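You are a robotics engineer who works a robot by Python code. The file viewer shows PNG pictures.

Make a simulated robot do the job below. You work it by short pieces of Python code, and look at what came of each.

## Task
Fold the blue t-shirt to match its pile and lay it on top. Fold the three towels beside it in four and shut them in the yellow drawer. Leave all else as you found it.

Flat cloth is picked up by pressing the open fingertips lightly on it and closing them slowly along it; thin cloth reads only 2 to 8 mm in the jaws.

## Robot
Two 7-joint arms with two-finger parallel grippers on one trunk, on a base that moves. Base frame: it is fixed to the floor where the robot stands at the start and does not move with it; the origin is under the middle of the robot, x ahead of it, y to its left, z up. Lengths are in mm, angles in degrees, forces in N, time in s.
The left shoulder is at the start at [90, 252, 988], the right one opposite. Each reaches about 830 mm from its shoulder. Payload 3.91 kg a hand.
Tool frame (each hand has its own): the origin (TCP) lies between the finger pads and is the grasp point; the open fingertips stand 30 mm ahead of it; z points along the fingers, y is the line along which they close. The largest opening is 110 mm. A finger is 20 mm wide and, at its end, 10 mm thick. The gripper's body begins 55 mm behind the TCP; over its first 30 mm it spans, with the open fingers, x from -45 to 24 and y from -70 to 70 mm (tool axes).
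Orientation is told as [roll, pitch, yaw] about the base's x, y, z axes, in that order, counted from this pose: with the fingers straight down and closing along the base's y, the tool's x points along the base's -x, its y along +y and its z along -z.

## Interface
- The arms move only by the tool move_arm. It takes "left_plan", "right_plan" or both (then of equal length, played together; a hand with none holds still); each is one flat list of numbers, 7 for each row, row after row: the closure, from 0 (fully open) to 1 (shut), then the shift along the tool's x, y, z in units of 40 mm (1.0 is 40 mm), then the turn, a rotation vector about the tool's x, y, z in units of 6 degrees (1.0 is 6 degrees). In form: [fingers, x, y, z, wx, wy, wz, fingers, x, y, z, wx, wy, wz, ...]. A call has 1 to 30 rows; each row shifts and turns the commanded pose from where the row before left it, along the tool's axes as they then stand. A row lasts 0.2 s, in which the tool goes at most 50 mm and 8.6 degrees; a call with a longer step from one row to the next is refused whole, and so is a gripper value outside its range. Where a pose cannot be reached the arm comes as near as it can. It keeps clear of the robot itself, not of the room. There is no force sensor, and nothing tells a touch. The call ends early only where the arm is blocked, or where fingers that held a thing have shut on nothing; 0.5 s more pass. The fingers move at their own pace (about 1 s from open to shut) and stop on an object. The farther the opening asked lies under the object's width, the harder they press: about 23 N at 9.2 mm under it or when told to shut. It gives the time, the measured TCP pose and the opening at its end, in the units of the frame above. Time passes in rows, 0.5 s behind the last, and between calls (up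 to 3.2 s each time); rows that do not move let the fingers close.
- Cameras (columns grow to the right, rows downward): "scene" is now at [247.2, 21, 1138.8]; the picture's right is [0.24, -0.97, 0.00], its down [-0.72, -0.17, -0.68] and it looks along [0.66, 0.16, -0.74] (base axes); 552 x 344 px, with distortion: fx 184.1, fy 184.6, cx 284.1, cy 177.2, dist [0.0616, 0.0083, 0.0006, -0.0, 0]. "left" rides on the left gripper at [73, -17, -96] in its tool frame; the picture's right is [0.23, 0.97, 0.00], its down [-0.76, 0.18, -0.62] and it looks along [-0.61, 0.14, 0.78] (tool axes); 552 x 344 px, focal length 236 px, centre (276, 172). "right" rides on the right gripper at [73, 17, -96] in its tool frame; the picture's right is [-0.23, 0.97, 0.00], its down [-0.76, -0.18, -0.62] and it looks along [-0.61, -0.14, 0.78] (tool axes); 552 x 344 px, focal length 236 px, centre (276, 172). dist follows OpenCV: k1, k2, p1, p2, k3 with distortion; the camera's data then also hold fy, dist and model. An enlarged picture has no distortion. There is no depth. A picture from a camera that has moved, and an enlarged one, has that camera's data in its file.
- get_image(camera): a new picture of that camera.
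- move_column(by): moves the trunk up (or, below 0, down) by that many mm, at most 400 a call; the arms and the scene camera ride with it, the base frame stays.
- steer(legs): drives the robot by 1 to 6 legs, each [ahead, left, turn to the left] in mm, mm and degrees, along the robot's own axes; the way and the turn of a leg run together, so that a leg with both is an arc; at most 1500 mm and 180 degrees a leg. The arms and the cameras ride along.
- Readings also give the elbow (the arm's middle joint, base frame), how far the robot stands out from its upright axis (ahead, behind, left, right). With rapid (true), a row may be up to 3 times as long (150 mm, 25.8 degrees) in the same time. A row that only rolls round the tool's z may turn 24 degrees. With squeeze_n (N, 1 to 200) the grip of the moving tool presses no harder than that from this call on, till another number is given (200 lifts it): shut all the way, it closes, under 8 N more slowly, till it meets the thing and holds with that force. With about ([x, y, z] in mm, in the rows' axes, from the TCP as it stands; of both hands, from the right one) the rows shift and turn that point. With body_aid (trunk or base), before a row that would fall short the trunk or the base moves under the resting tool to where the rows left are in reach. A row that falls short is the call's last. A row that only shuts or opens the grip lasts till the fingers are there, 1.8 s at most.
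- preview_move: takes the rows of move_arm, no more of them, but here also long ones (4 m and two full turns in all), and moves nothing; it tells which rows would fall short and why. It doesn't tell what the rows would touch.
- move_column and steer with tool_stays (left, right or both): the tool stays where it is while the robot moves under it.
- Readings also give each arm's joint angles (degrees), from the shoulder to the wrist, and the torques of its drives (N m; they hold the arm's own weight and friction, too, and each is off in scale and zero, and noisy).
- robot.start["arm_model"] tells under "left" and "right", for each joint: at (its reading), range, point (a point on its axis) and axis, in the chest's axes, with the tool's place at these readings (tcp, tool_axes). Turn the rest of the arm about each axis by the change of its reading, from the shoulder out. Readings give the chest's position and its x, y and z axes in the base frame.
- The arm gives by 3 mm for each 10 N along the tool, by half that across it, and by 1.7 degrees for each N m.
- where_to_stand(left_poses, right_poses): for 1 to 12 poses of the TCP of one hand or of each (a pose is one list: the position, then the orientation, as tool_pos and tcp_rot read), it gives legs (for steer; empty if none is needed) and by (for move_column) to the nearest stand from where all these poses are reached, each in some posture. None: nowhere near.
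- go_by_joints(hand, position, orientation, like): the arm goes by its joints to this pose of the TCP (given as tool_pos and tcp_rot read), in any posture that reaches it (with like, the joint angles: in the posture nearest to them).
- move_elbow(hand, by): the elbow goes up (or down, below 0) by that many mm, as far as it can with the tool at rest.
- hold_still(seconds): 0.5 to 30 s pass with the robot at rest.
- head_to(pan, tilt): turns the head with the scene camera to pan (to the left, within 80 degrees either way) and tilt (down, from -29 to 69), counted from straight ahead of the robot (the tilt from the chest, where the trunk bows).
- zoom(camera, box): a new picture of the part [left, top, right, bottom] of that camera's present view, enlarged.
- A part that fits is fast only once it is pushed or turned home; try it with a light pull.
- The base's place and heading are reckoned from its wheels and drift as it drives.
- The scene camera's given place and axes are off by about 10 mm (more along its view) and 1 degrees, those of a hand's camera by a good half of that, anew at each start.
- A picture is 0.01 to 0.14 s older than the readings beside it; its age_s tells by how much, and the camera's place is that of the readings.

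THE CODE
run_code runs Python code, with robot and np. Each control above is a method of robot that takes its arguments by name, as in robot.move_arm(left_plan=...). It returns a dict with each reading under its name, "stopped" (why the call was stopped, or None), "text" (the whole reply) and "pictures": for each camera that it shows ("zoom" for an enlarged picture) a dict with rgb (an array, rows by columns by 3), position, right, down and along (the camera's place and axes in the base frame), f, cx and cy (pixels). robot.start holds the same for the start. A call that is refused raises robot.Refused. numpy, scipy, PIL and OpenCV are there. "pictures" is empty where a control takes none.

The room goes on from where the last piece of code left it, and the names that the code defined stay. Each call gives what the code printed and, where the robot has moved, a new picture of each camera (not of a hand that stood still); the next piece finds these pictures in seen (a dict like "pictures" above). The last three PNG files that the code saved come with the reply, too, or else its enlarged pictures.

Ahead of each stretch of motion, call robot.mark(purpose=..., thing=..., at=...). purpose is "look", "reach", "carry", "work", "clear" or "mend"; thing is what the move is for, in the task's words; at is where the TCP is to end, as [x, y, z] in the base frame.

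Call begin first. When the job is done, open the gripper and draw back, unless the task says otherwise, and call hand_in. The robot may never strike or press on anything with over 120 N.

Request:
begin()

```text
The code runs in /workdir/runs/start0.
clock: 0.0
left_tool_pos: [455.4, 283.6, 841.1]
left_tcp_rot: [-0.1, 0.5, 0.0]
left_width: 110.0
left_joint angles: [125.1, 61.4, -80.4, 120.4, -85.8, 97.8, -120.7]
left_joint torques: [14.13, -0.17, 5.14, -0.6, 0.06, 0.02, 0.06]
left_elbow: [276.0, 529.9, 987.8]
right_tool_pos: [556.5, -76.4, 909.2]
right_tcp_rot: [-0.1, -0.4, -0.3]
right_width: 110.0
right_joint angles: [138.4, 20.8, -87.9, 86.0, -79.6, 97.0, -113.7]
right_joint torques: [17.31, -1.06, 7.96, -1.51, -0.22, -0.16, 0.11]
right_elbow: [404.8, -342.1, 1056.0]
trunk travel left (down, up): [-246.0, 268.0]
robot x, y, heading: [-0.8, -2.2, 0.2]
stands out: [600.0, 320.0, 600.0, 410.0]
chest position: [74.2, 0.1, 999.5]
chest axes: [[0.8048, 0.0, -0.5935], [0.0, 1.0, 0.0], [0.5935, 0.0, 0.8048]]
head pan, tilt: [13.6, 47.5]
at 0 s; pictures: scene, right, left
```

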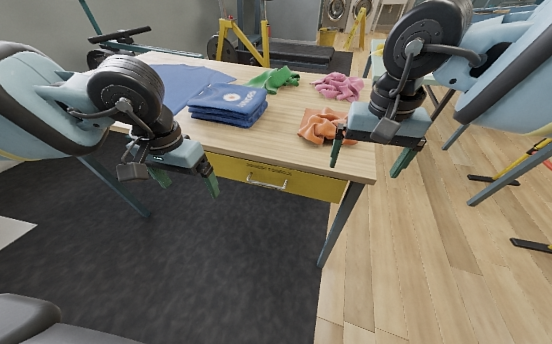

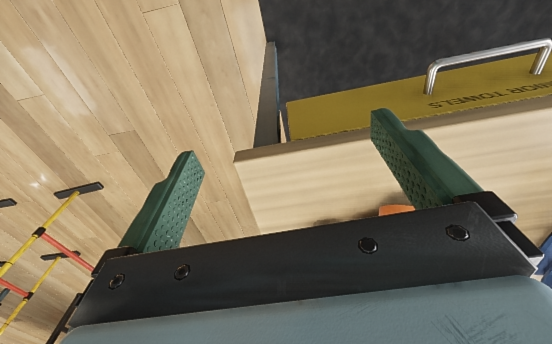

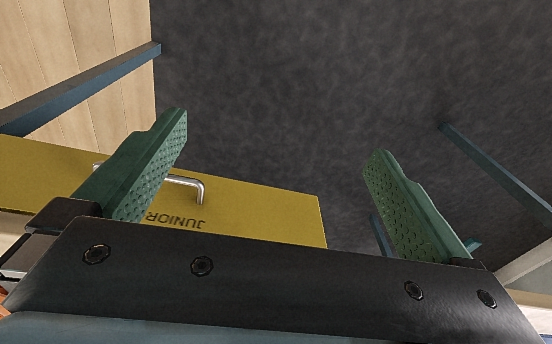

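```python
import numpy as np, json
from PIL import Image
print(robot.start.keys())
for k,v in robot.start.items():
    if k not in ('pictures','text'): print(k, v)
p=robot.start['pictures']['scene']
print({k:v for k,v in p.items() if k!='rgb'})
z=robot.zoom(camera='scene', box=[130,30,400,200])
print(z['text'])
print({k:v for k,v in z['pictures']['zoom'].items() if k!='rgb'}, z['pictures']['zoom']['rgb'].shape)
```

```text
dict_keys(['stopped', 'text', 'clock', 'left_tool_pos', 'left_tcp_rot', 'left_width', 'left_joint angles', 'left_joint torques', 'left_elbow', 'right_tool_pos', 'right_tcp_rot', 'right_width', 'right_joint angles', 'right_joint torques', 'right_elbow', 'trunk travel left (down, up)', 'robot x, y, heading', 'stands out', 'chest position', 'chest axes', 'head pan, tilt', 'pictures', 'arm_model'])
stopped None
clock 0.0
left_tool_pos [455.4, 283.6, 841.1]
left_tcp_rot [-0.1, 0.5, 0.0]
left_width 110.0
left_joint angles [125.1, 61.4, -80.4, 120.4, -85.8, 97.8, -120.7]
left_joint torques [14.13, -0.17, 5.14, -0.6, 0.06, 0.02, 0.06]
left_elbow [276.0, 529.9, 987.8]
right_tool_pos [556.5, -76.4, 909.2]
right_tcp_rot [-0.1, -0.4, -0.3]
right_width 110.0
right_joint angles [138.4, 20.8, -87.9, 86.0, -79.6, 97.0, -113.7]
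right_joint torques [17.31, -1.06, 7.96, -1.51, -0.22, -0.16, 0.11]
right_elbow [404.8, -342.1, 1056.0]
trunk travel left (down, up) [-246.0, 268.0]
robot x, y, heading [-0.8, -2.2, 0.2]
stands out [600.0, 320.0, 600.0, 410.0]
chest position [74.2, 0.1, 999.5]
chest axes [[0.8048, 0.0, -0.5935], [0.0, 1.0, 0.0], [0.5935, 0.0, 0.8048]]
head pan, tilt [13.6, 47.5]
arm_model {'left': {'at': [125.13, 61.38, -80.44, 120.38, -85.75, 97.76, -120.71], 'range': [[-66.0, 170.0], [-23.0, 147.0], [-147.0, 147.0], [2.0, 144.0], [-164.0, 164.0], [-115.0, 115.0], [-172.0, 172.0]], 'point': [[20.0, 182.0, 0.0], [20.0, 252.0, 0.0], [59.1, 339.6, 27.5], [168.7, 530.0, 110.7], [220.6, 461.8, 167.5], [289.6, 284.0, 252.7], [321.9, 283.9, 208.1]], 'axis': [[0.0, -1.0, 0.0], [-0.5754, 0.0, 0.8179], [-0.3918, -0.8778, -0.2756], [0.6866, -0.0795, -0.7226], [-0.3302, 0.8514, -0.4075], [0.6968, 0.5111, 0.5033], [-0.5863, 0.0016, 0.8101]], 'slides': [False, False, False, False, False, False, False], 'tcp': [401.0, 283.6, 98.8], 'tool_axes': [[-0.8101, -0.0005, -0.5863], [0.0006, 1.0, -0.0016], [0.5863, -0.0016, -0.8101]]}, 'right': {'at': [138.42, 20.8, -87.88, 85.96, -79.56, 96.99, -113.71], 'range': [[-66.0, 170.0], [-23.0, 147.0], [-147.0, 147.0], [2.0, 144.0], [-164.0, 164.0], [-115.0, 115.0], [-172.0, 172.0]], 'point': [[20.0, -182.0, 0.0], [20.0, -252.0, 0.0], [81.9, -287.5, 69.8], [232.7, -342.2, 241.4], [275.5, -265.6, 295.0], [327.9, -76.2, 365.7], [360.9, -76.2, 321.7]], 'axis': [[0.0, -1.0, 0.0], [0.7481, 0.0, -0.6636], [0.6204, -0.3551, 0.6993], [-0.7563, -0.0346, 0.6534], [0.251, 0.9068, 0.3386], [-0.7312, 0.4069, -0.5476], [0.599, -0.0011, -0.8007]], 'slides': [False, False, False, False, False, False, False], 'tcp': [441.8, -76.4, 213.6], 'tool_axes': [[-0.8007, 0.0052, -0.599], [0.0049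, 1.0, 0.0023], [0.599, -0.0011, -0.8007]]}}
{'position': array([ 247.2,   21. , 1138.8]), 'right': array([ 0.2354, -0.9719,  0.    ]), 'down': array([-0.717 , -0.1736, -0.6751]), 'along': array([ 0.6561,  0.1589, -0.7377]), 'f': 184.1, 'cx': 284.1, 'cy': 177.2, 'fy': 184.6, 'dist': array([ 0.0616,  0.0083,  0.0006, -0.    ,  0.    ]), 'model': 'radial', 'age_s': 0.04}
2.11 times; it has an f, cx and cy of its own
{'position': array([ 247.2,   21. , 1138.8]), 'right': array([ 0.2354, -0.9719,  0.    ]), 'down': array([-0.717 , -0.1736, -0.6751]), 'along': array([ 0.6561,  0.1589, -0.7377]), 'f': 388.9, 'cx': 312.4, 'cy': 298.5, 'age_s': 0.04} (347, 552, 3)
at 0 s; pictures: 002_zoom.png
```

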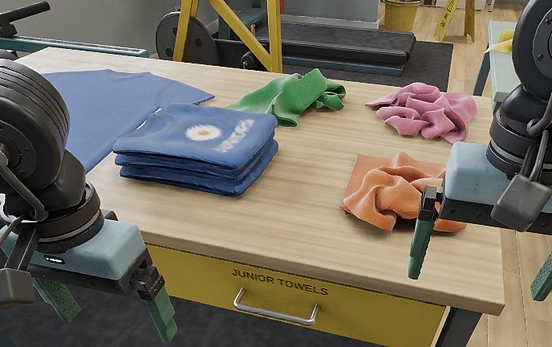

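```python
def zs(box,name,cam='scene'):
    z=robot.zoom(camera=cam, box=box)['pictures']['zoom']
    Image.fromarray(z['rgb']).save(name)
    return z
z1=zs([175,70,285,140],'a.png')
z2=zs([240,55,380,150],'b.png')
z3=zs([110,40,250,130],'c.png')
```

```text
at 0 s; pictures: a.png, b.png, c.png
```

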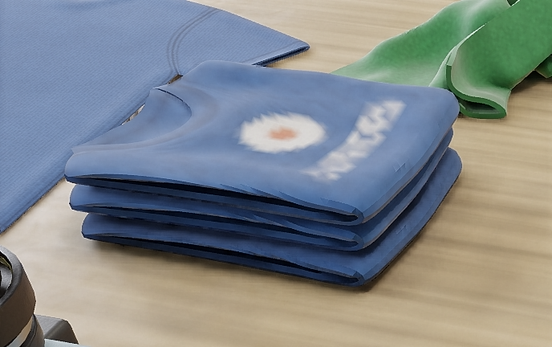

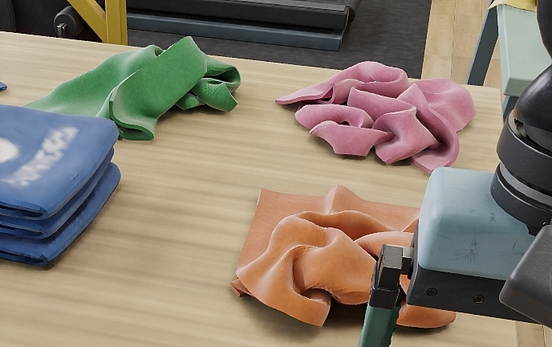

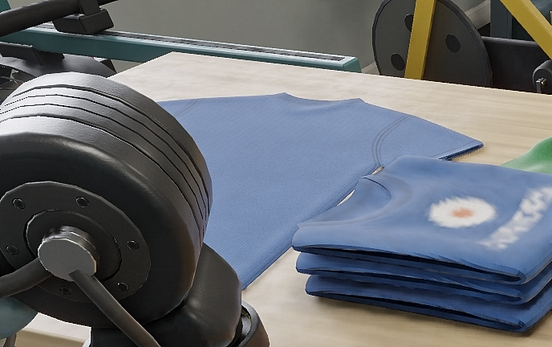

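```python
import cv2
from scipy.spatial.transform import Rotation as Rot
def ray(p,u,v):
    fx=p['f']; fy=p.get('fy',fx)
    if p.get('dist') is not None and 'dist' in p:
        K=np.array([[fx,0,p['cx']],[0,fy,p['cy']],[0,0,1.]])
        xy=cv2.undistortPoints(np.array([[[u,v]]],float),K,np.array(p['dist'],float))[0,0]
    else:
        xy=np.array([(u-p['cx'])/fx,(v-p['cy'])/fy])
    d=np.array(p['along'])+xy[0]*np.array(p['right'])+xy[1]*np.array(p['down'])
    return np.array(p['position'],float), d/np.linalg.norm(d)
def onz(p,u,v,z):
    o,d=ray(p,u,v); return o+d*(z-o[2])/d[2]
def proj(p,X):
    X=np.atleast_2d(np.array(X,float))-np.array(p['position'])
    c=np.stack([X@p['right'],X@p['down'],X@p['along']],1)
    x=c[:,0]/c[:,2]; y=c[:,1]/c[:,2]
    fx=p['f']; fy=p.get('fy',fx)
    if 'dist' in p and p['dist'] is not None:
        k1,k2,p1,p2,k3=p['dist']; r2=x*x+y*y
        s=1+k1*r2+k2*r2*r2+k3*r2**3
        x,y=x*s+2*p1*x*y+p2*(r2+2*x*x), y*s+p1*(r2+2*y*y)+2*p2*x*y
    return np.stack([x*fx+p['cx'],y*fy+p['cy']],1)
def tri(*obs):
    A=np.zeros((3,3));b=np.zeros(3);rs=[]
    for p,u,v in obs:
        o,d=ray(p,u,v); M=np.eye(3)-np.outer(d,d); A+=M;b+=M@o; rs.append((M,o))
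    X=np.linalg.solve(A,b)
    return X.round(1),[round(float(np.linalg.norm(M@(X-o))),1) for M,o in rs]
np.set_printoptions(suppress=True,precision=1,linewidth=160)
P0=robot.start['pictures']
zs1=zs([330,150,400,200],'a.png')
zr=zs([200,90,330,190],'b.png','right')
zs2=zs([230,155,310,205],'c.png')
```

```text
at 0 s; pictures: a.png, b.png, c.png
```

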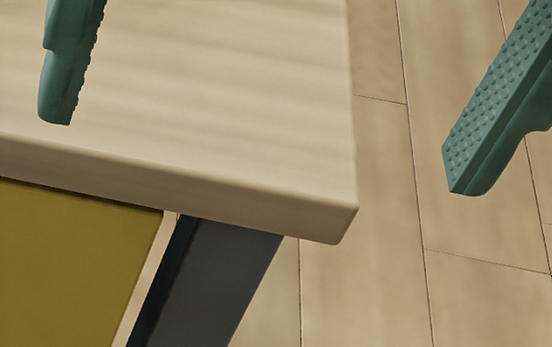

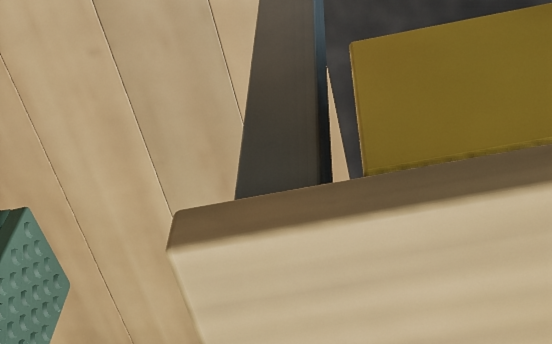

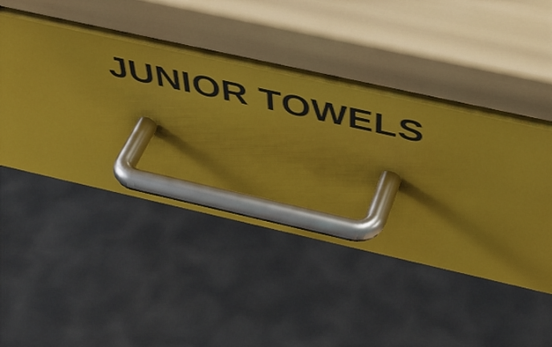

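```python
print(tri((zs1,359,207),(zr,166,250)))
print(tri((zs1,338,244),(zr,176,211)))
R0=P0['right'];L0=P0['left'];S0=P0['scene']
print('handle R bend',tri((zs2,366,230),(R0,433,66),(L0,98,167)))
print('handle R bend',tri((zs2,366,230),(R0,433,66)))
print('handle L bend',tri((zs2,123,173),(R0,547,45),(L0,201,183)))
print('handle R foot',tri((zs2,392,177),(R0,428,92)))
print('handle L foot',tri((zs2,148,124),(R0,536,72),(L0,200,202)))
for z in (720,740,760):
    print(z)
    for n,uv in dict(nr=(375,180),fr=(374,80),fl=(149,51),nl=(112,125),pile=(230,120),orange=(325,125),pink=(340,87),green=(275,80)).items():
        print(n,onz(S0,*uv,z))
```

```text
(array([ 669.8, -163.7,  725.3]), [4.3, 4.3])
(array([ 663.5, -160.2,  706.5]), [3.7, 3.7])
handle R bend (array([593.7, 102.9, 711. ]), [8.5, 6.3, 3.6])
handle R bend (array([607.3, 113.2, 686.2]), [4.0, 4.0])
handle L bend (array([599.9, 221.1, 707.5]), [5.7, 7.6, 3.3])
handle R foot (array([636.9, 108.1, 693. ]), [4.8, 4.8])
handle L foot (array([630.4, 220.8, 709.7]), [5.9, 6.0, 1.7])
720
nr [ 672.9 -156.2  720. ]
fr [1456.1 -205.7  720. ]
fl [1570.9 1327.3  720. ]
nl [728.5 821.  720. ]
pile [884.5 411.4 720. ]
orange [941.8  15.9 720. ]
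pink [1329.1  -26.8  720. ]
green [1344.1  340.6  720. ]
740
nr [ 652.6 -147.8  740. ]
fr [1398.4 -194.9  740. ]
fl [1507.7 1264.9  740. ]
nl [705.5 782.8 740. ]
pile [854.  392.7 740. ]
orange [908.7  16.2 740. ]
pink [1277.4  -24.5  740. ]
green [1291.7  325.4  740. ]
760
nr [ 632.2 -139.3  760. ]
fr [1340.6 -184.1  760. ]
fl [1444.5 1202.6  760. ]
nl [682.5 744.6 760. ]
pile [823.6 374.1 760. ]
orange [875.5  16.4 760. ]
pink [1225.8  -22.2  760. ]
green [1239.3  310.1  760. ]
at 0 s; pictures: none, as the robot has not moved
```

```python
import time
robot.mark(purpose='look',thing='blue t-shirt and its pile',at=[455,284,1041])
r=robot.move_column(by=200)
print(r['text'])
r=robot.head_to(pan=40,tilt=47)
print(r['text'])
```

```text
clock: 3.0
left_tool_pos: [455.7, 283.4, 1039.5]
left_tcp_rot: [-0.3, 0.6, 0.1]
left_width: 110.0
left_joint angles: [93.8, 53.6, -60.4, 111.1, -93.6, 108.1, -125.6]
left_joint torques: [16.4, 2.24, 5.18, 0.64, 0.12, 0.07, 0.09]
left_elbow: [262.0, 504.0, 1136.9]
right_tool_pos: [557.0, -76.3, 1107.6]
right_tcp_rot: [-0.1, -0.3, -0.3]
right_width: 110.0
right_joint angles: [117.5, 16.1, -80.4, 73.8, -87.5, 102.6, -121.2]
right_joint torques: [19.27, -0.61, 7.55, -0.55, -0.04, 0.04, 0.04]
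right_elbow: [374.1, -316.1, 1229.1]
trunk travel left (down, up): [-446.0, 68.0]
robot x, y, heading: [-0.7, -2.2, 0.2]
stands out: [610.0, 280.0, 580.0, 390.0]
chest position: [30.3, -0.1, 1195.3]
chest axes: [[0.9325, 0.0, -0.3612], [0.0, 1.0, 0.0], [0.3612, -0.0001, 0.9325]]
head pan, tilt: [13.6, 47.5]
clock: 4.3
left_tool_pos: [455.5, 283.6, 1040.7]
left_tcp_rot: [-0.3, 0.5, 0.1]
left_width: 110.0
left_joint angles: [93.9, 53.6, -60.4, 111.1, -93.6, 108.1, -125.5]
left_joint torques: [16.34, 2.07, 5.04, 0.62, 0.07, 0.0, 0.05]
left_elbow: [262.0, 504.0, 1136.9]
right_tool_pos: [556.7, -76.2, 1108.7]
right_tcp_rot: [-0.1, -0.3, -0.3]
right_width: 110.0
right_joint angles: [117.6, 16.1, -80.3, 73.8, -87.5, 102.6, -121.1]
right_joint torques: [19.55, -0.28, 7.54, -0.82, -0.08, -0.08, 0.11]
right_elbow: [374.0, -316.1, 1229.9]
trunk travel left (down, up): [-446.0, 68.0]
robot x, y, heading: [-0.8, -2.2, 0.2]
stands out: [610.0, 280.0, 580.0, 390.0]
chest position: [30.2, -0.1, 1195.3]
chest axes: [[0.9325, 0.0, -0.3611], [0.0, 1.0, 0.0], [0.3611, 0.0, 0.9325]]
head pan, tilt: [40.1, 47.0]
at 4 s; pictures: scene, right, left
```

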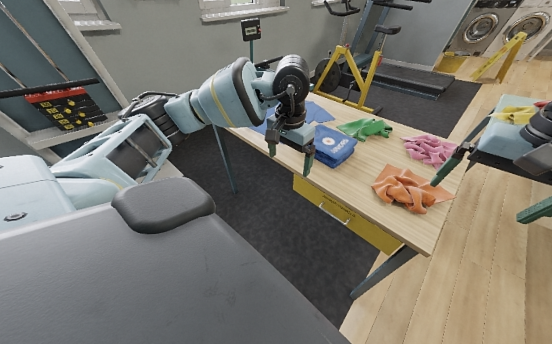

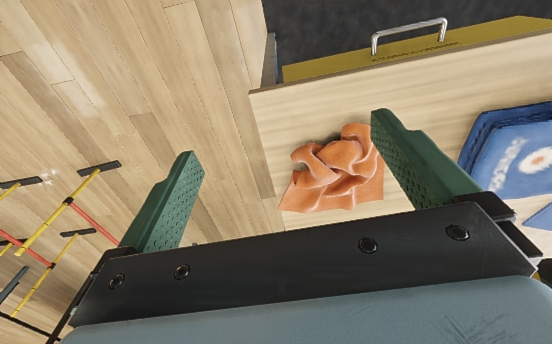

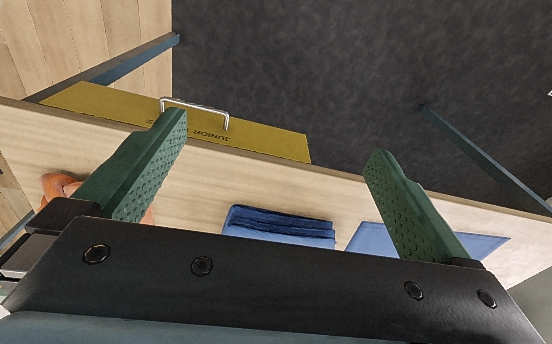

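```python
P1=dict(seen)
S1,R1,L1=P1['scene'],P1['right'],P1['left']
print({k:v for k,v in S1.items() if k!='rgb'})
s1a=zs([390,210,470,270],'a.png')
r1a=zs([230,10,470,160],'b.png','right')
s1b=zs([290,100,470,220],'c.png')
```

```text
{'position': array([ 155.9,   57.9, 1354.7]), 'right': array([ 0.6, -0.8,  0. ]), 'down': array([-0.6, -0.5, -0.7]), 'along': array([ 0.5,  0.4, -0.7]), 'f': 184.1, 'cx': 284.1, 'cy': 177.2, 'fy': 184.6, 'dist': array([ 0.1,  0. ,  0. , -0. ,  0. ]), 'model': 'radial', 'age_s': 0.021}
at 4 s; pictures: a.png, b.png, c.png
```

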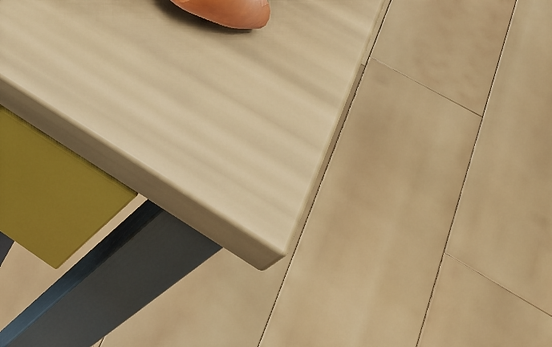

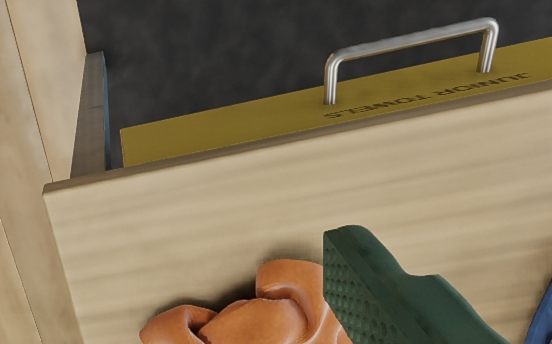

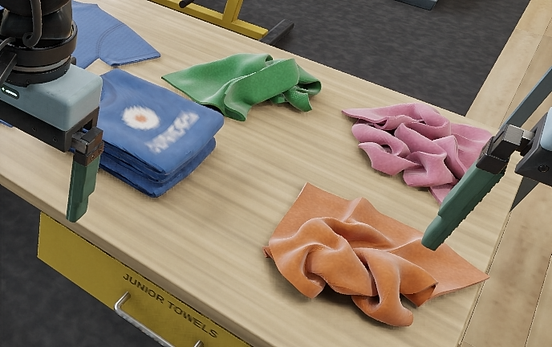

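```python
np.set_printoptions(suppress=True,precision=2,linewidth=160)
print('corner scene pair',tri((zs1,359,207),(s1a,286,255)))
print('corner right pair',tri((zr,166,250),(r1a,43,194)))
print('all',tri((zs1,359,207),(s1a,286,255),(zr,166,250),(r1a,43,194)))
print('orange far-left corner',tri((z2,262,188),(s1b,307,181)), tri((z2,262,188),(s1b,307,181),(R1,383,204)))
print('pink tip',tri((z2,275,101),(s1b,341,111)))
print('sleeve tip',tri((z3,484,145),(s1b,161,55)))
print('orange right tip',tri((s1b,489,278),(R1,278,208)))
print('handle foot R',tri((r1a,330,103),(R0,428,92)),tri((r1a,330,103),(R0,428,92),(zs2,392,177)))
print('handle foot L',tri((r1a,485,71),(R0,536,72),(L0,200,202),(L1,226,129)))
```

```text
corner scene pair (array([ 585. , -123. ,  807.7]), [0.2, 0.2])
corner right pair (array([ 621.4, -140.7,  797.5]), [0.7, 0.7])
all (array([ 636.9, -147.7,  756.4]), [2.1, 10.8, 11.9, 2.8])
orange far-left corner (array([908.7, 100.6, 800.1]), [2.9, 2.9]) (array([990.6, 109.1, 756.9]), [2.7, 15.0, 13.2])
pink tip (array([1129.8,  119.8,  799.5]), [2.7, 2.7])
sleeve tip (array([1107.4,  461.1,  793.3]), [3.2, 3.2])
orange right tip (array([1082.5, -197.5,  639.4]), [2.9, 2.9])
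handle foot R (array([628.2,  96.1, 720.7]), [1.5, 1.5]) (array([637.5, 106.9, 692.2]), [2.7, 5.7, 4.2])
handle foot L (array([632.1, 219.8, 710.2]), [4.7, 4.6, 1.8, 7.0])
at 4 s; pictures: none, as the robot has not moved
```

```python
from PIL import ImageDraw
def ortho(p,z,xr,yr,s=1.0,grid=100,name=None,marks=None):
    # picture: up = +x, left = +y
    H=int((xr[1]-xr[0])*s);W=int((yr[1]-yr[0])*s)
    xs=xr[1]-(np.arange(H)+.5)/s; ys=yr[1]-(np.arange(W)+.5)/s
    X,Y=np.meshgrid(xs,ys,indexing='ij')
    pts=np.stack([X.ravel(),Y.ravel(),np.full(X.size,z)],1)
    uv=proj(p,pts).astype(np.float32)
    behind=((pts-p['position'])@p['along'])<=1
    uv[behind]=-100
    im=cv2.remap(np.ascontiguousarray(p['rgb']),uv[:,0].reshape(H,W),uv[:,1].reshape(H,W),cv2.INTER_CUBIC)
    if name is None: return im
    return draw_grid(im,xr,yr,s,grid,name,marks)
def draw_grid(im,xr,yr,s,grid,name,marks=None):
    I=Image.fromarray(im).convert('RGB');d=ImageDraw.Draw(I,'RGBA');H,W=im.shape[:2]
    if grid:
        for x in np.arange(np.ceil(xr[0]/grid)*grid,xr[1],grid):
            v=(xr[1]-x)*s; d.line([(0,v),(W,v)],fill=(255,255,255,70)); d.text((2,v+1),str(int(x)),fill=(255,0,0,255))
        for y in np.arange(np.ceil(yr[0]/grid)*grid,yr[1],grid):
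            u=(yr[1]-y)*s; d.line([(u,0),(u,H)],fill=(255,255,255,70)); d.text((u+2,2),str(int(y)),fill=(255,0,0,255))
    if marks is not None:
        for m in marks:
            u=(yr[1]-m[1])*s;v=(xr[1]-m[0])*s; d.ellipse([u-3,v-3,u+3,v+3],outline=(255,0,0,255))
    I.save(name); return im
ortho(S0,800,(450,1400),(-300,1300),0.6,name='a.png')
ortho(S1,800,(450,1400),(-300,1300),0.6,name='b.png')
ortho(L1,800,(450,1400),(-300,1300),0.6,name='c.png');
```

```text
at 4 s; pictures: a.png, b.png, c.png
```

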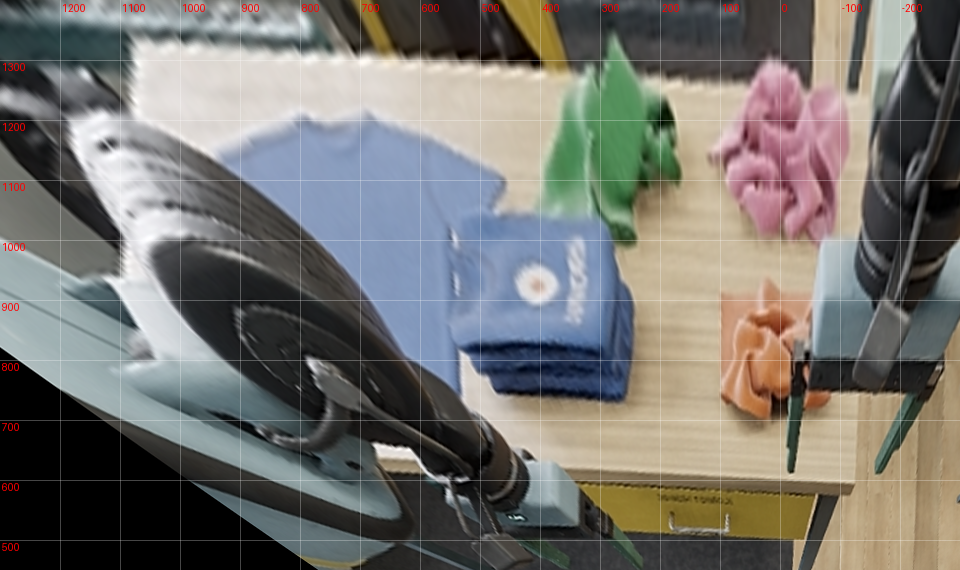

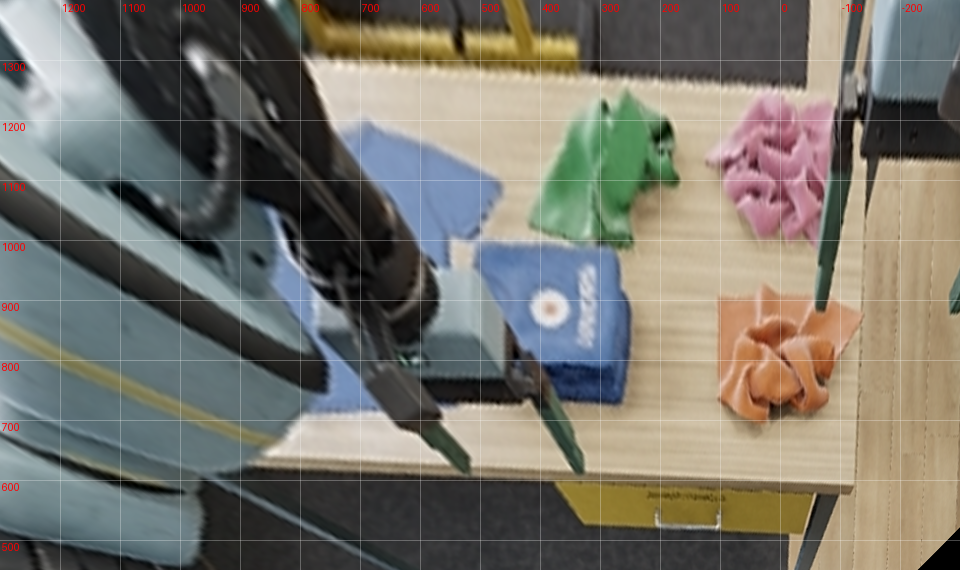

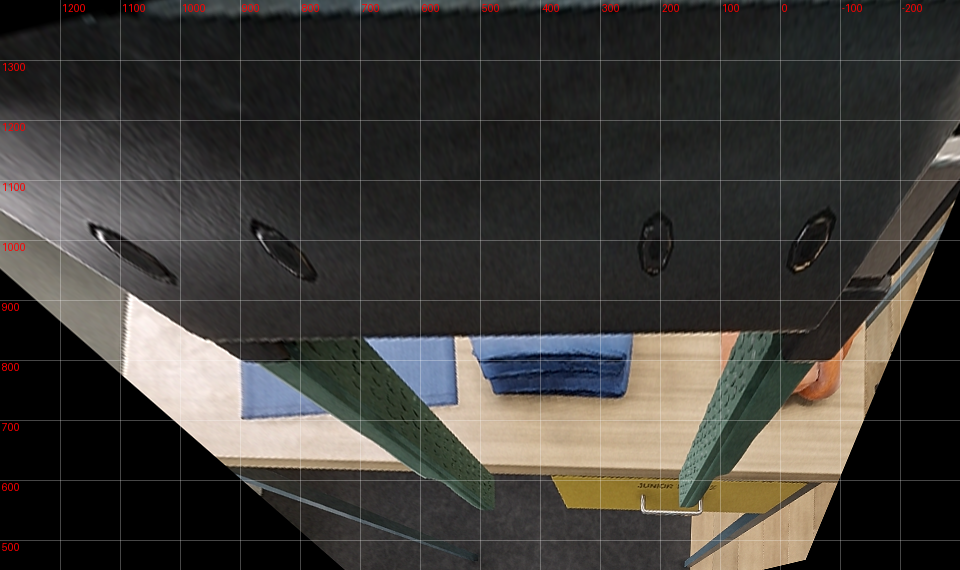

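```python
for lp,rp in [([[1100,480,830,0,0,0],[1100,980,830,0,0,0],[1170,810,830,0,0,0]],[[740,560,830,0,0,0],[740,890,830,0,0,0],[1170,650,830,0,0,0]]),
              ([[1170,810,830,0,0,0]],[[1170,650,830,0,0,0]]),
              ([[1170,810,830,0,-30,0]],[[1170,650,830,0,-30,0]]),
              ([[1250,810,830,0,0,0]],[[1250,650,830,0,0,0]]),
              ([[1350,810,830,0,0,0]],[[1350,650,830,0,0,0]]),
              ([[1050,810,830,0,0,0]],[[1050,650,830,0,0,0]]),
              ]:
    try:
        r=robot.where_to_stand(left_poses=lp,right_poses=rp); print(r['text'])
    except Exception as e: print('ERR',e)
```

```text
legs: None
by: None
legs: [[600.0, 675.0, 0.0]]
by: -100.0
legs: [[600.0, 600.0, 0.0]]
by: -100.0
legs: [[600.0, 750.0, 0.0]]
by: -100.0
legs: None
by: None
legs: [[600.0, 600.0, 0.0]]
by: -100.0
at 4 s; pictures: scene
```

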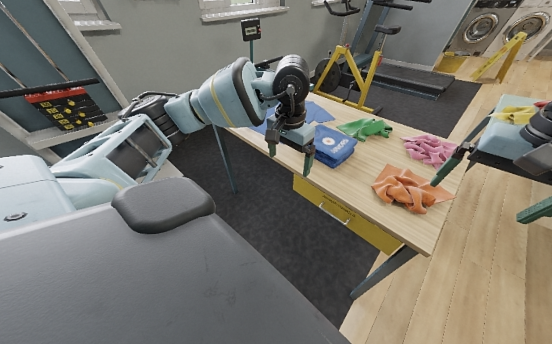

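```python
for z in (0,200,450): print(z,onz(S0,37,222,z),onz(S0,0,216,z),onz(S0,0,250,z), onz(S1,185,177,z))
print('leg foot',onz(S0,150,218,0),onz(S1,235,194,0),onz(S0,320,266,0),onz(S1,353,297,0))
zs([100,60,290,220],'a.png')
ortho(S1,0,(-300,1800),(-700,2200),0.3,grid=200,name='b.png')
ortho(L1,0,(-300,1800),(-700,2200),0.3,grid=200,name='c.png');
```

```text
0 [ 525.31 1687.55    0.  ] [ 521.41 1923.63    0.  ] [ 358.87 1671.67    0.  ] [ 495.11 1625.45    0.  ]
200 [ 476.47 1394.86  200.  ] [ 473.26 1589.48  200.  ] [ 339.26 1381.77  200.  ] [ 445.03 1394.03  200.  ]
450 [ 415.41 1029.01  450.  ] [ 413.06 1171.8   450.  ] [ 314.74 1019.4   450.  ] [ 382.43 1104.75  450.  ]
leg foot [ 683.63 1061.34    0.  ] [ 670.38 1083.18    0.  ] [637.54 -96.99   0.  ] [628.94 -96.54   0.  ]
at 4 s; pictures: a.png, b.png, c.png
```

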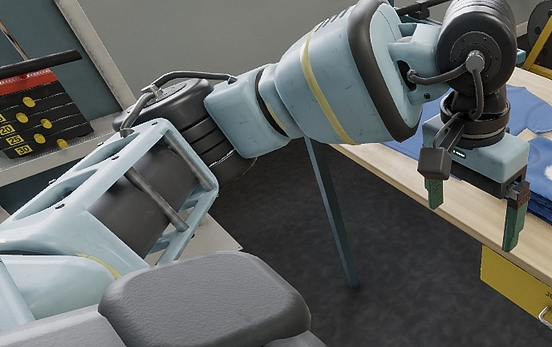

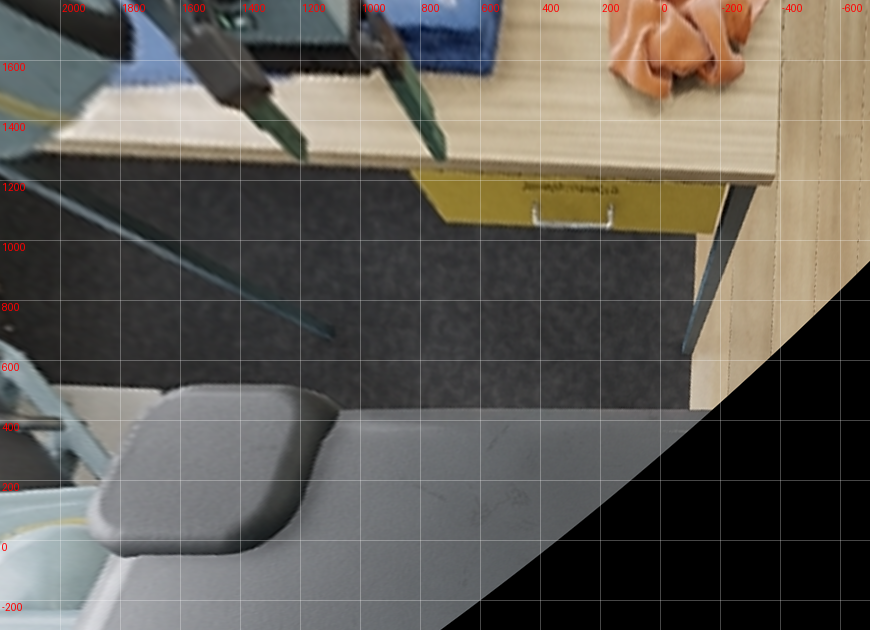

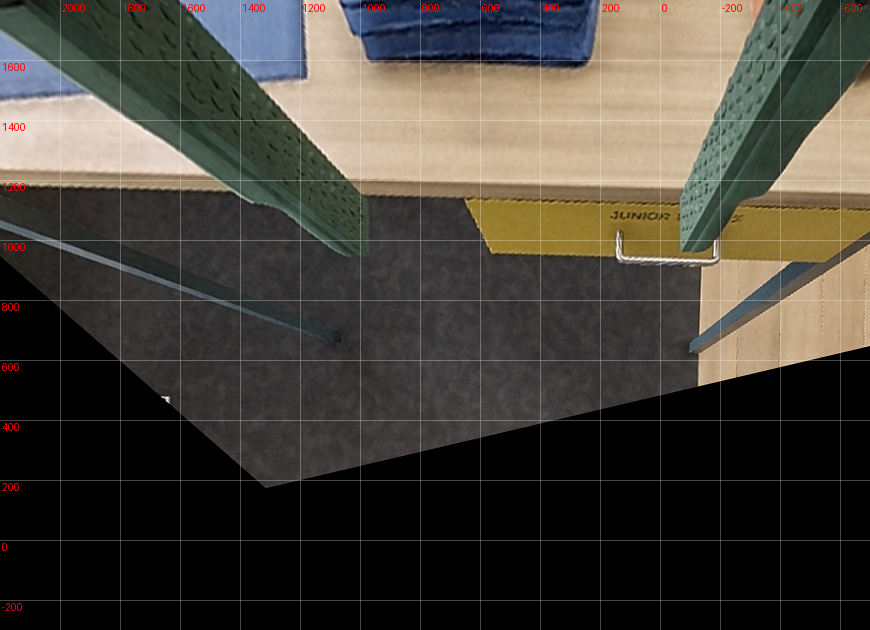

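```python
robot.mark(purpose='reach',thing='blue t-shirt',at=[875,605,1108])
r=robot.steer(legs=[[330,690,-1.9]])
print(r['text'])
r=robot.head_to(pan=0,tilt=50)
print(r['text'])
```

```text
clock: 10.8
left_tool_pos: [818.8, 928.1, 1041.2]
left_tcp_rot: [-0.3, 0.5, -2.9]
left_width: 110.0
left_joint angles: [93.9, 53.6, -60.3, 111.1, -93.5, 108.1, -125.5]
left_joint torques: [16.04, 1.95, 5.1, 0.61, 0.04, 0.0, 0.05]
left_elbow: [636.9, 1159.1, 1137.8]
right_tool_pos: [900.8, 563.5, 1109.3]
right_tcp_rot: [-0.1, -0.3, -3.3]
right_width: 110.0
right_joint angles: [117.6, 16.1, -80.3, 73.9, -87.5, 102.7, -121.1]
right_joint torques: [18.88, -0.13, 7.76, -0.33, -0.18, -0.07, 0.06]
right_elbow: [707.2, 334.1, 1230.0]
trunk travel left (down, up): [-446.0, 68.0]
robot x, y, heading: [348.0, 668.0, -3.0]
stands out: [600.0, 280.0, 580.0, 390.0]
chest position: [379.1, 667.0, 1195.4]
chest axes: [[0.9314, -0.0484, -0.3608], [0.0519, 0.9987, 0.0001], [0.3603, -0.0188, 0.9326]]
head pan, tilt: [40.1, 47.0]
clock: 12.3
left_tool_pos: [819.2, 928.2, 1041.0]
left_tcp_rot: [-0.3, 0.5, -2.9]
left_width: 110.0
left_joint angles: [93.9, 53.6, -60.3, 111.1, -93.5, 108.1, -125.5]
left_joint torques: [16.03, 2.08, 4.99, 0.52, 0.08, 0.0, 0.05]
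left_elbow: [636.9, 1159.1, 1137.8]
right_tool_pos: [901.2, 563.6, 1109.1]
right_tcp_rot: [-0.1, -0.3, -3.3]
right_width: 110.0
right_joint angles: [117.6, 16.1, -80.3, 73.9, -87.5, 102.7, -121.1]
right_joint torques: [18.88, -0.41, 7.22, -0.08, -0.09, -0.01, 0.05]
right_elbow: [707.2, 334.1, 1230.0]
trunk travel left (down, up): [-446.0, 68.0]
robot x, y, heading: [348.0, 668.1, -3.0]
stands out: [610.0, 280.0, 580.0, 390.0]
chest position: [379.5, 667.2, 1195.3]
chest axes: [[0.9313, -0.0484, -0.3611], [0.052, 0.9986, 0.0], [0.3606, -0.0188, 0.9325]]
head pan, tilt: [0.1, 50.0]
at 12 s; pictures: scene, right, left
```

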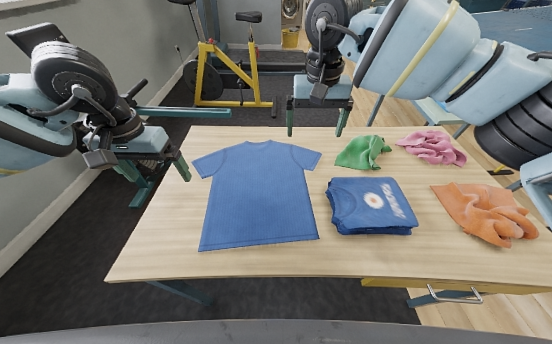

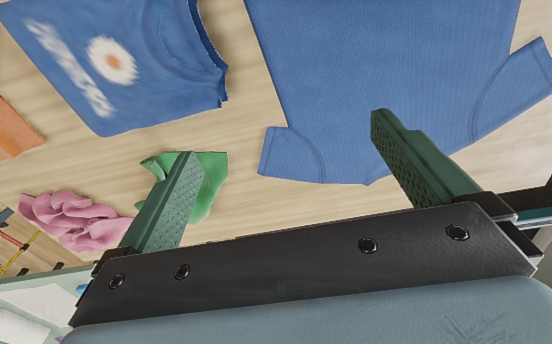

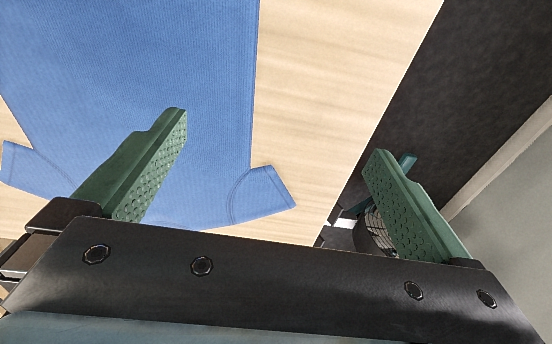

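```python
P2=dict(seen)
def tiles(cam,box,nx,ny,pad=6):
    out=[]
    xs=np.linspace(box[0],box[2],nx+1);ys=np.linspace(box[1],box[3],ny+1)
    for i in range(nx):
        for j in range(ny):
            b=[max(0,xs[i]-pad),max(0,ys[j]-pad),min(552,xs[i+1]+pad),min(344,ys[j+1]+pad)]
            out.append(robot.zoom(camera=cam,box=[int(round(v)) for v in b])['pictures']['zoom'])
    return out
def mosaic(ps,z,xr,yr,s=1.0,grid=50,name='a.png',marks=None):
    H=int((xr[1]-xr[0])*s);W=int((yr[1]-yr[0])*s)
    xs=xr[1]-(np.arange(H)+.5)/s; ys=yr[1]-(np.arange(W)+.5)/s
    X,Y=np.meshgrid(xs,ys,indexing='ij')
    pts=np.stack([X.ravel(),Y.ravel(),np.full(X.size,z)],1)
    acc=np.zeros((H,W,3));ws=np.zeros((H,W))
    for p in ps:
        uv=proj(p,pts).astype(np.float32); h,w=p['rgb'].shape[:2]
        wt=np.clip(np.minimum(np.minimum(uv[:,0],w-1-uv[:,0]),np.minimum(uv[:,1],h-1-uv[:,1])),0,30).reshape(H,W)
        wt[(((pts-p['position'])@p['along'])<=1).reshape(H,W)]=0
        wt=wt*(p['f']/200.)**4
        im=cv2.remap(np.ascontiguousarray(p['rgb']),uv[:,0].reshape(H,W),uv[:,1].reshape(H,W),cv2.INTER_CUBIC)
        acc+=im*wt[...,None];ws+=wt
    im=(acc/np.maximum(ws,1e-9)[...,None]).clip(0,255).astype(np.uint8)
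    if name: draw_grid(im,xr,yr,s,grid,name,marks)
    return im
T2=tiles('scene',[100,115,552,300],4,3)
mosaic(T2,800,(580,1350),(-200,1150),0.9,100,'a.png')
TR2=tiles('right',[0,0,552,260],3,2)
mosaic(TR2,800,(700,1350),(150,1100),1.1,100,'b.png')
TL2=tiles('left',[0,0,460,260],3,2)
mosaic(TL2,800,(700,1350),(400,1150),1.1,100,'c.png');
```

```text
at 12 s; pictures: a.png, b.png, c.png
```

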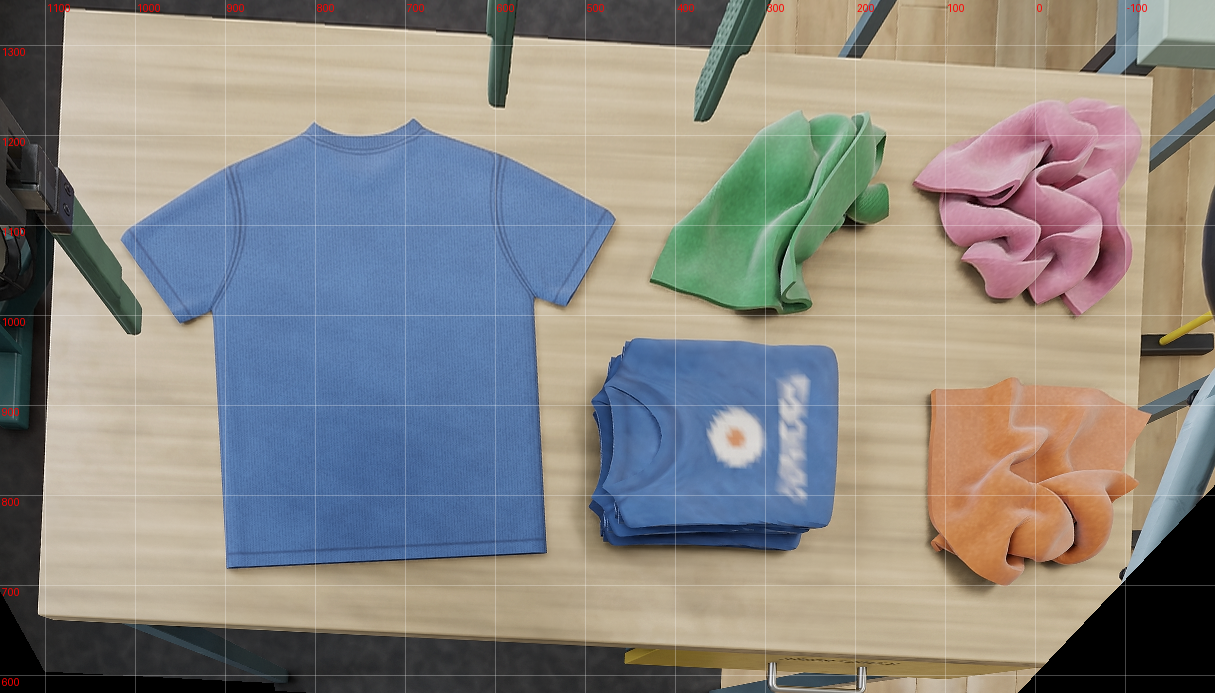

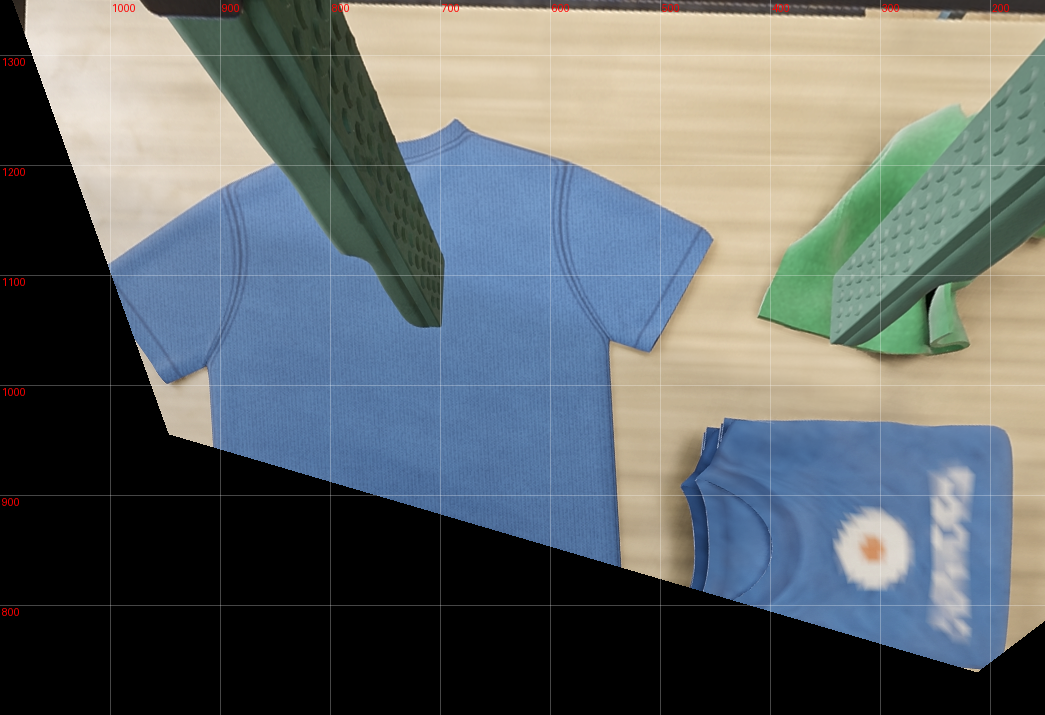

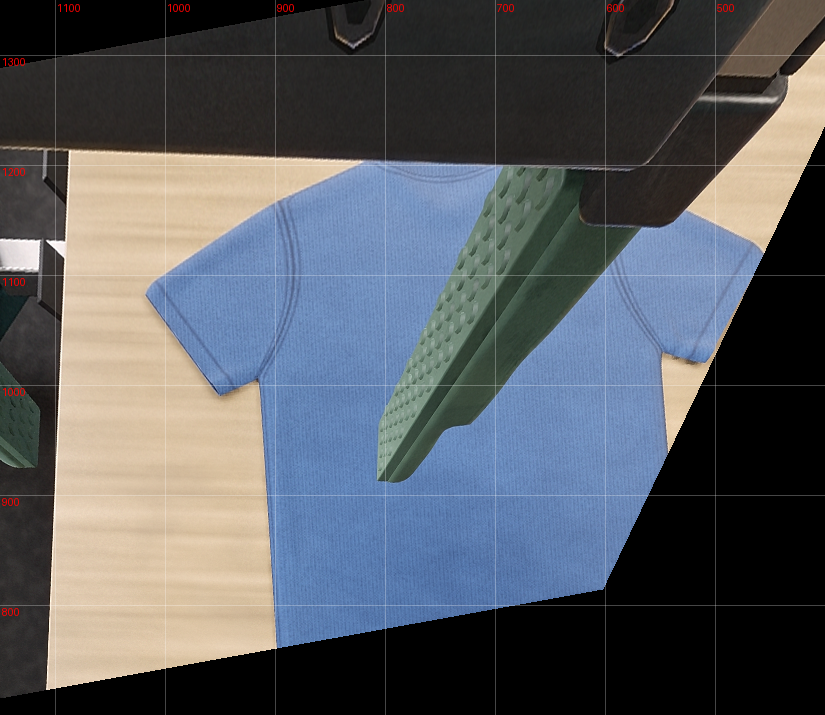

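```python
R0m=np.diag([-1.,1,-1])
def Rm(rpy): return Rot.from_euler('xyz',rpy,degrees=True).as_matrix()@R0m
def rpy_of(R): return Rot.from_matrix(R@R0m).as_euler('xyz',degrees=True)
ST2=r
def pose(st,h): return np.array(st[h+'_tool_pos'],float),Rm(st[h+'_tcp_rot'])
def tipcorners(st,h,w=10):
    p,R=pose(st,h); o=st[h+'_width']/2
    return np.array([p+R@[sx*w,sy*o,30] for sy in(-1,1) for sx in (-1,1)])
def zoom_at(cam,X,half=20,base=None):
    base=base or robot.get_image(camera=cam)['pictures'][cam]
    u,v=proj(base,X)[0]
    b=[u-half*1.6,v-half,u+half*1.6,v+half]
    b=[int(round(np.clip(b[0],0,540))),int(round(np.clip(b[1],0,334))),int(round(np.clip(b[2],12,552))),int(round(np.clip(b[3],10,344)))]
    return robot.zoom(camera=cam,box=b)['pictures']['zoom']
def overlay(p,pts,col=(255,0,0)):
    I=Image.fromarray(p['rgb'].copy());d=ImageDraw.Draw(I)
    for u,v in proj(p,pts): d.ellipse([u-2,v-2,u+2,v+2],outline=col)
    return I
def sheet(ims,name,nc=2):
    ims=[Image.fromarray(i) if isinstance(i,np.ndarray) else i for i in ims]
    w=max(i.size[0] for i in ims);h=max(i.size[1] for i in ims)
    S=Image.new('RGB',(w*nc,h*((len(ims)+nc-1)//nc)))
    for k,i in enumerate(ims): S.paste(i,((k%nc)*w,(k//nc)*h))
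    S.save(name); print(name,'cell',w,h)
FZ={}
ims=[]
for h in ('left','right'):
    tc=tipcorners(ST2,h)
    for k in (0,1):
        z=zoom_at(h,tc[2*k:2*k+2].mean(0),28,P2[h]); FZ[h,h,k]=z; ims.append(overlay(z,tc))
sheet(ims,'a.png')
ims=[]
for h in ('left','right'):
    tc=tipcorners(ST2,h)
    for k in (0,1):
        z=zoom_at('scene',tc[2*k:2*k+2].mean(0),20,P2['scene']); FZ['scene',h,k]=z; ims.append(overlay(z,tc))
sheet(ims,'b.png')
```

```text
a.png cell 552 344
b.png cell 552 347
at 12 s; pictures: a.png, b.png
```

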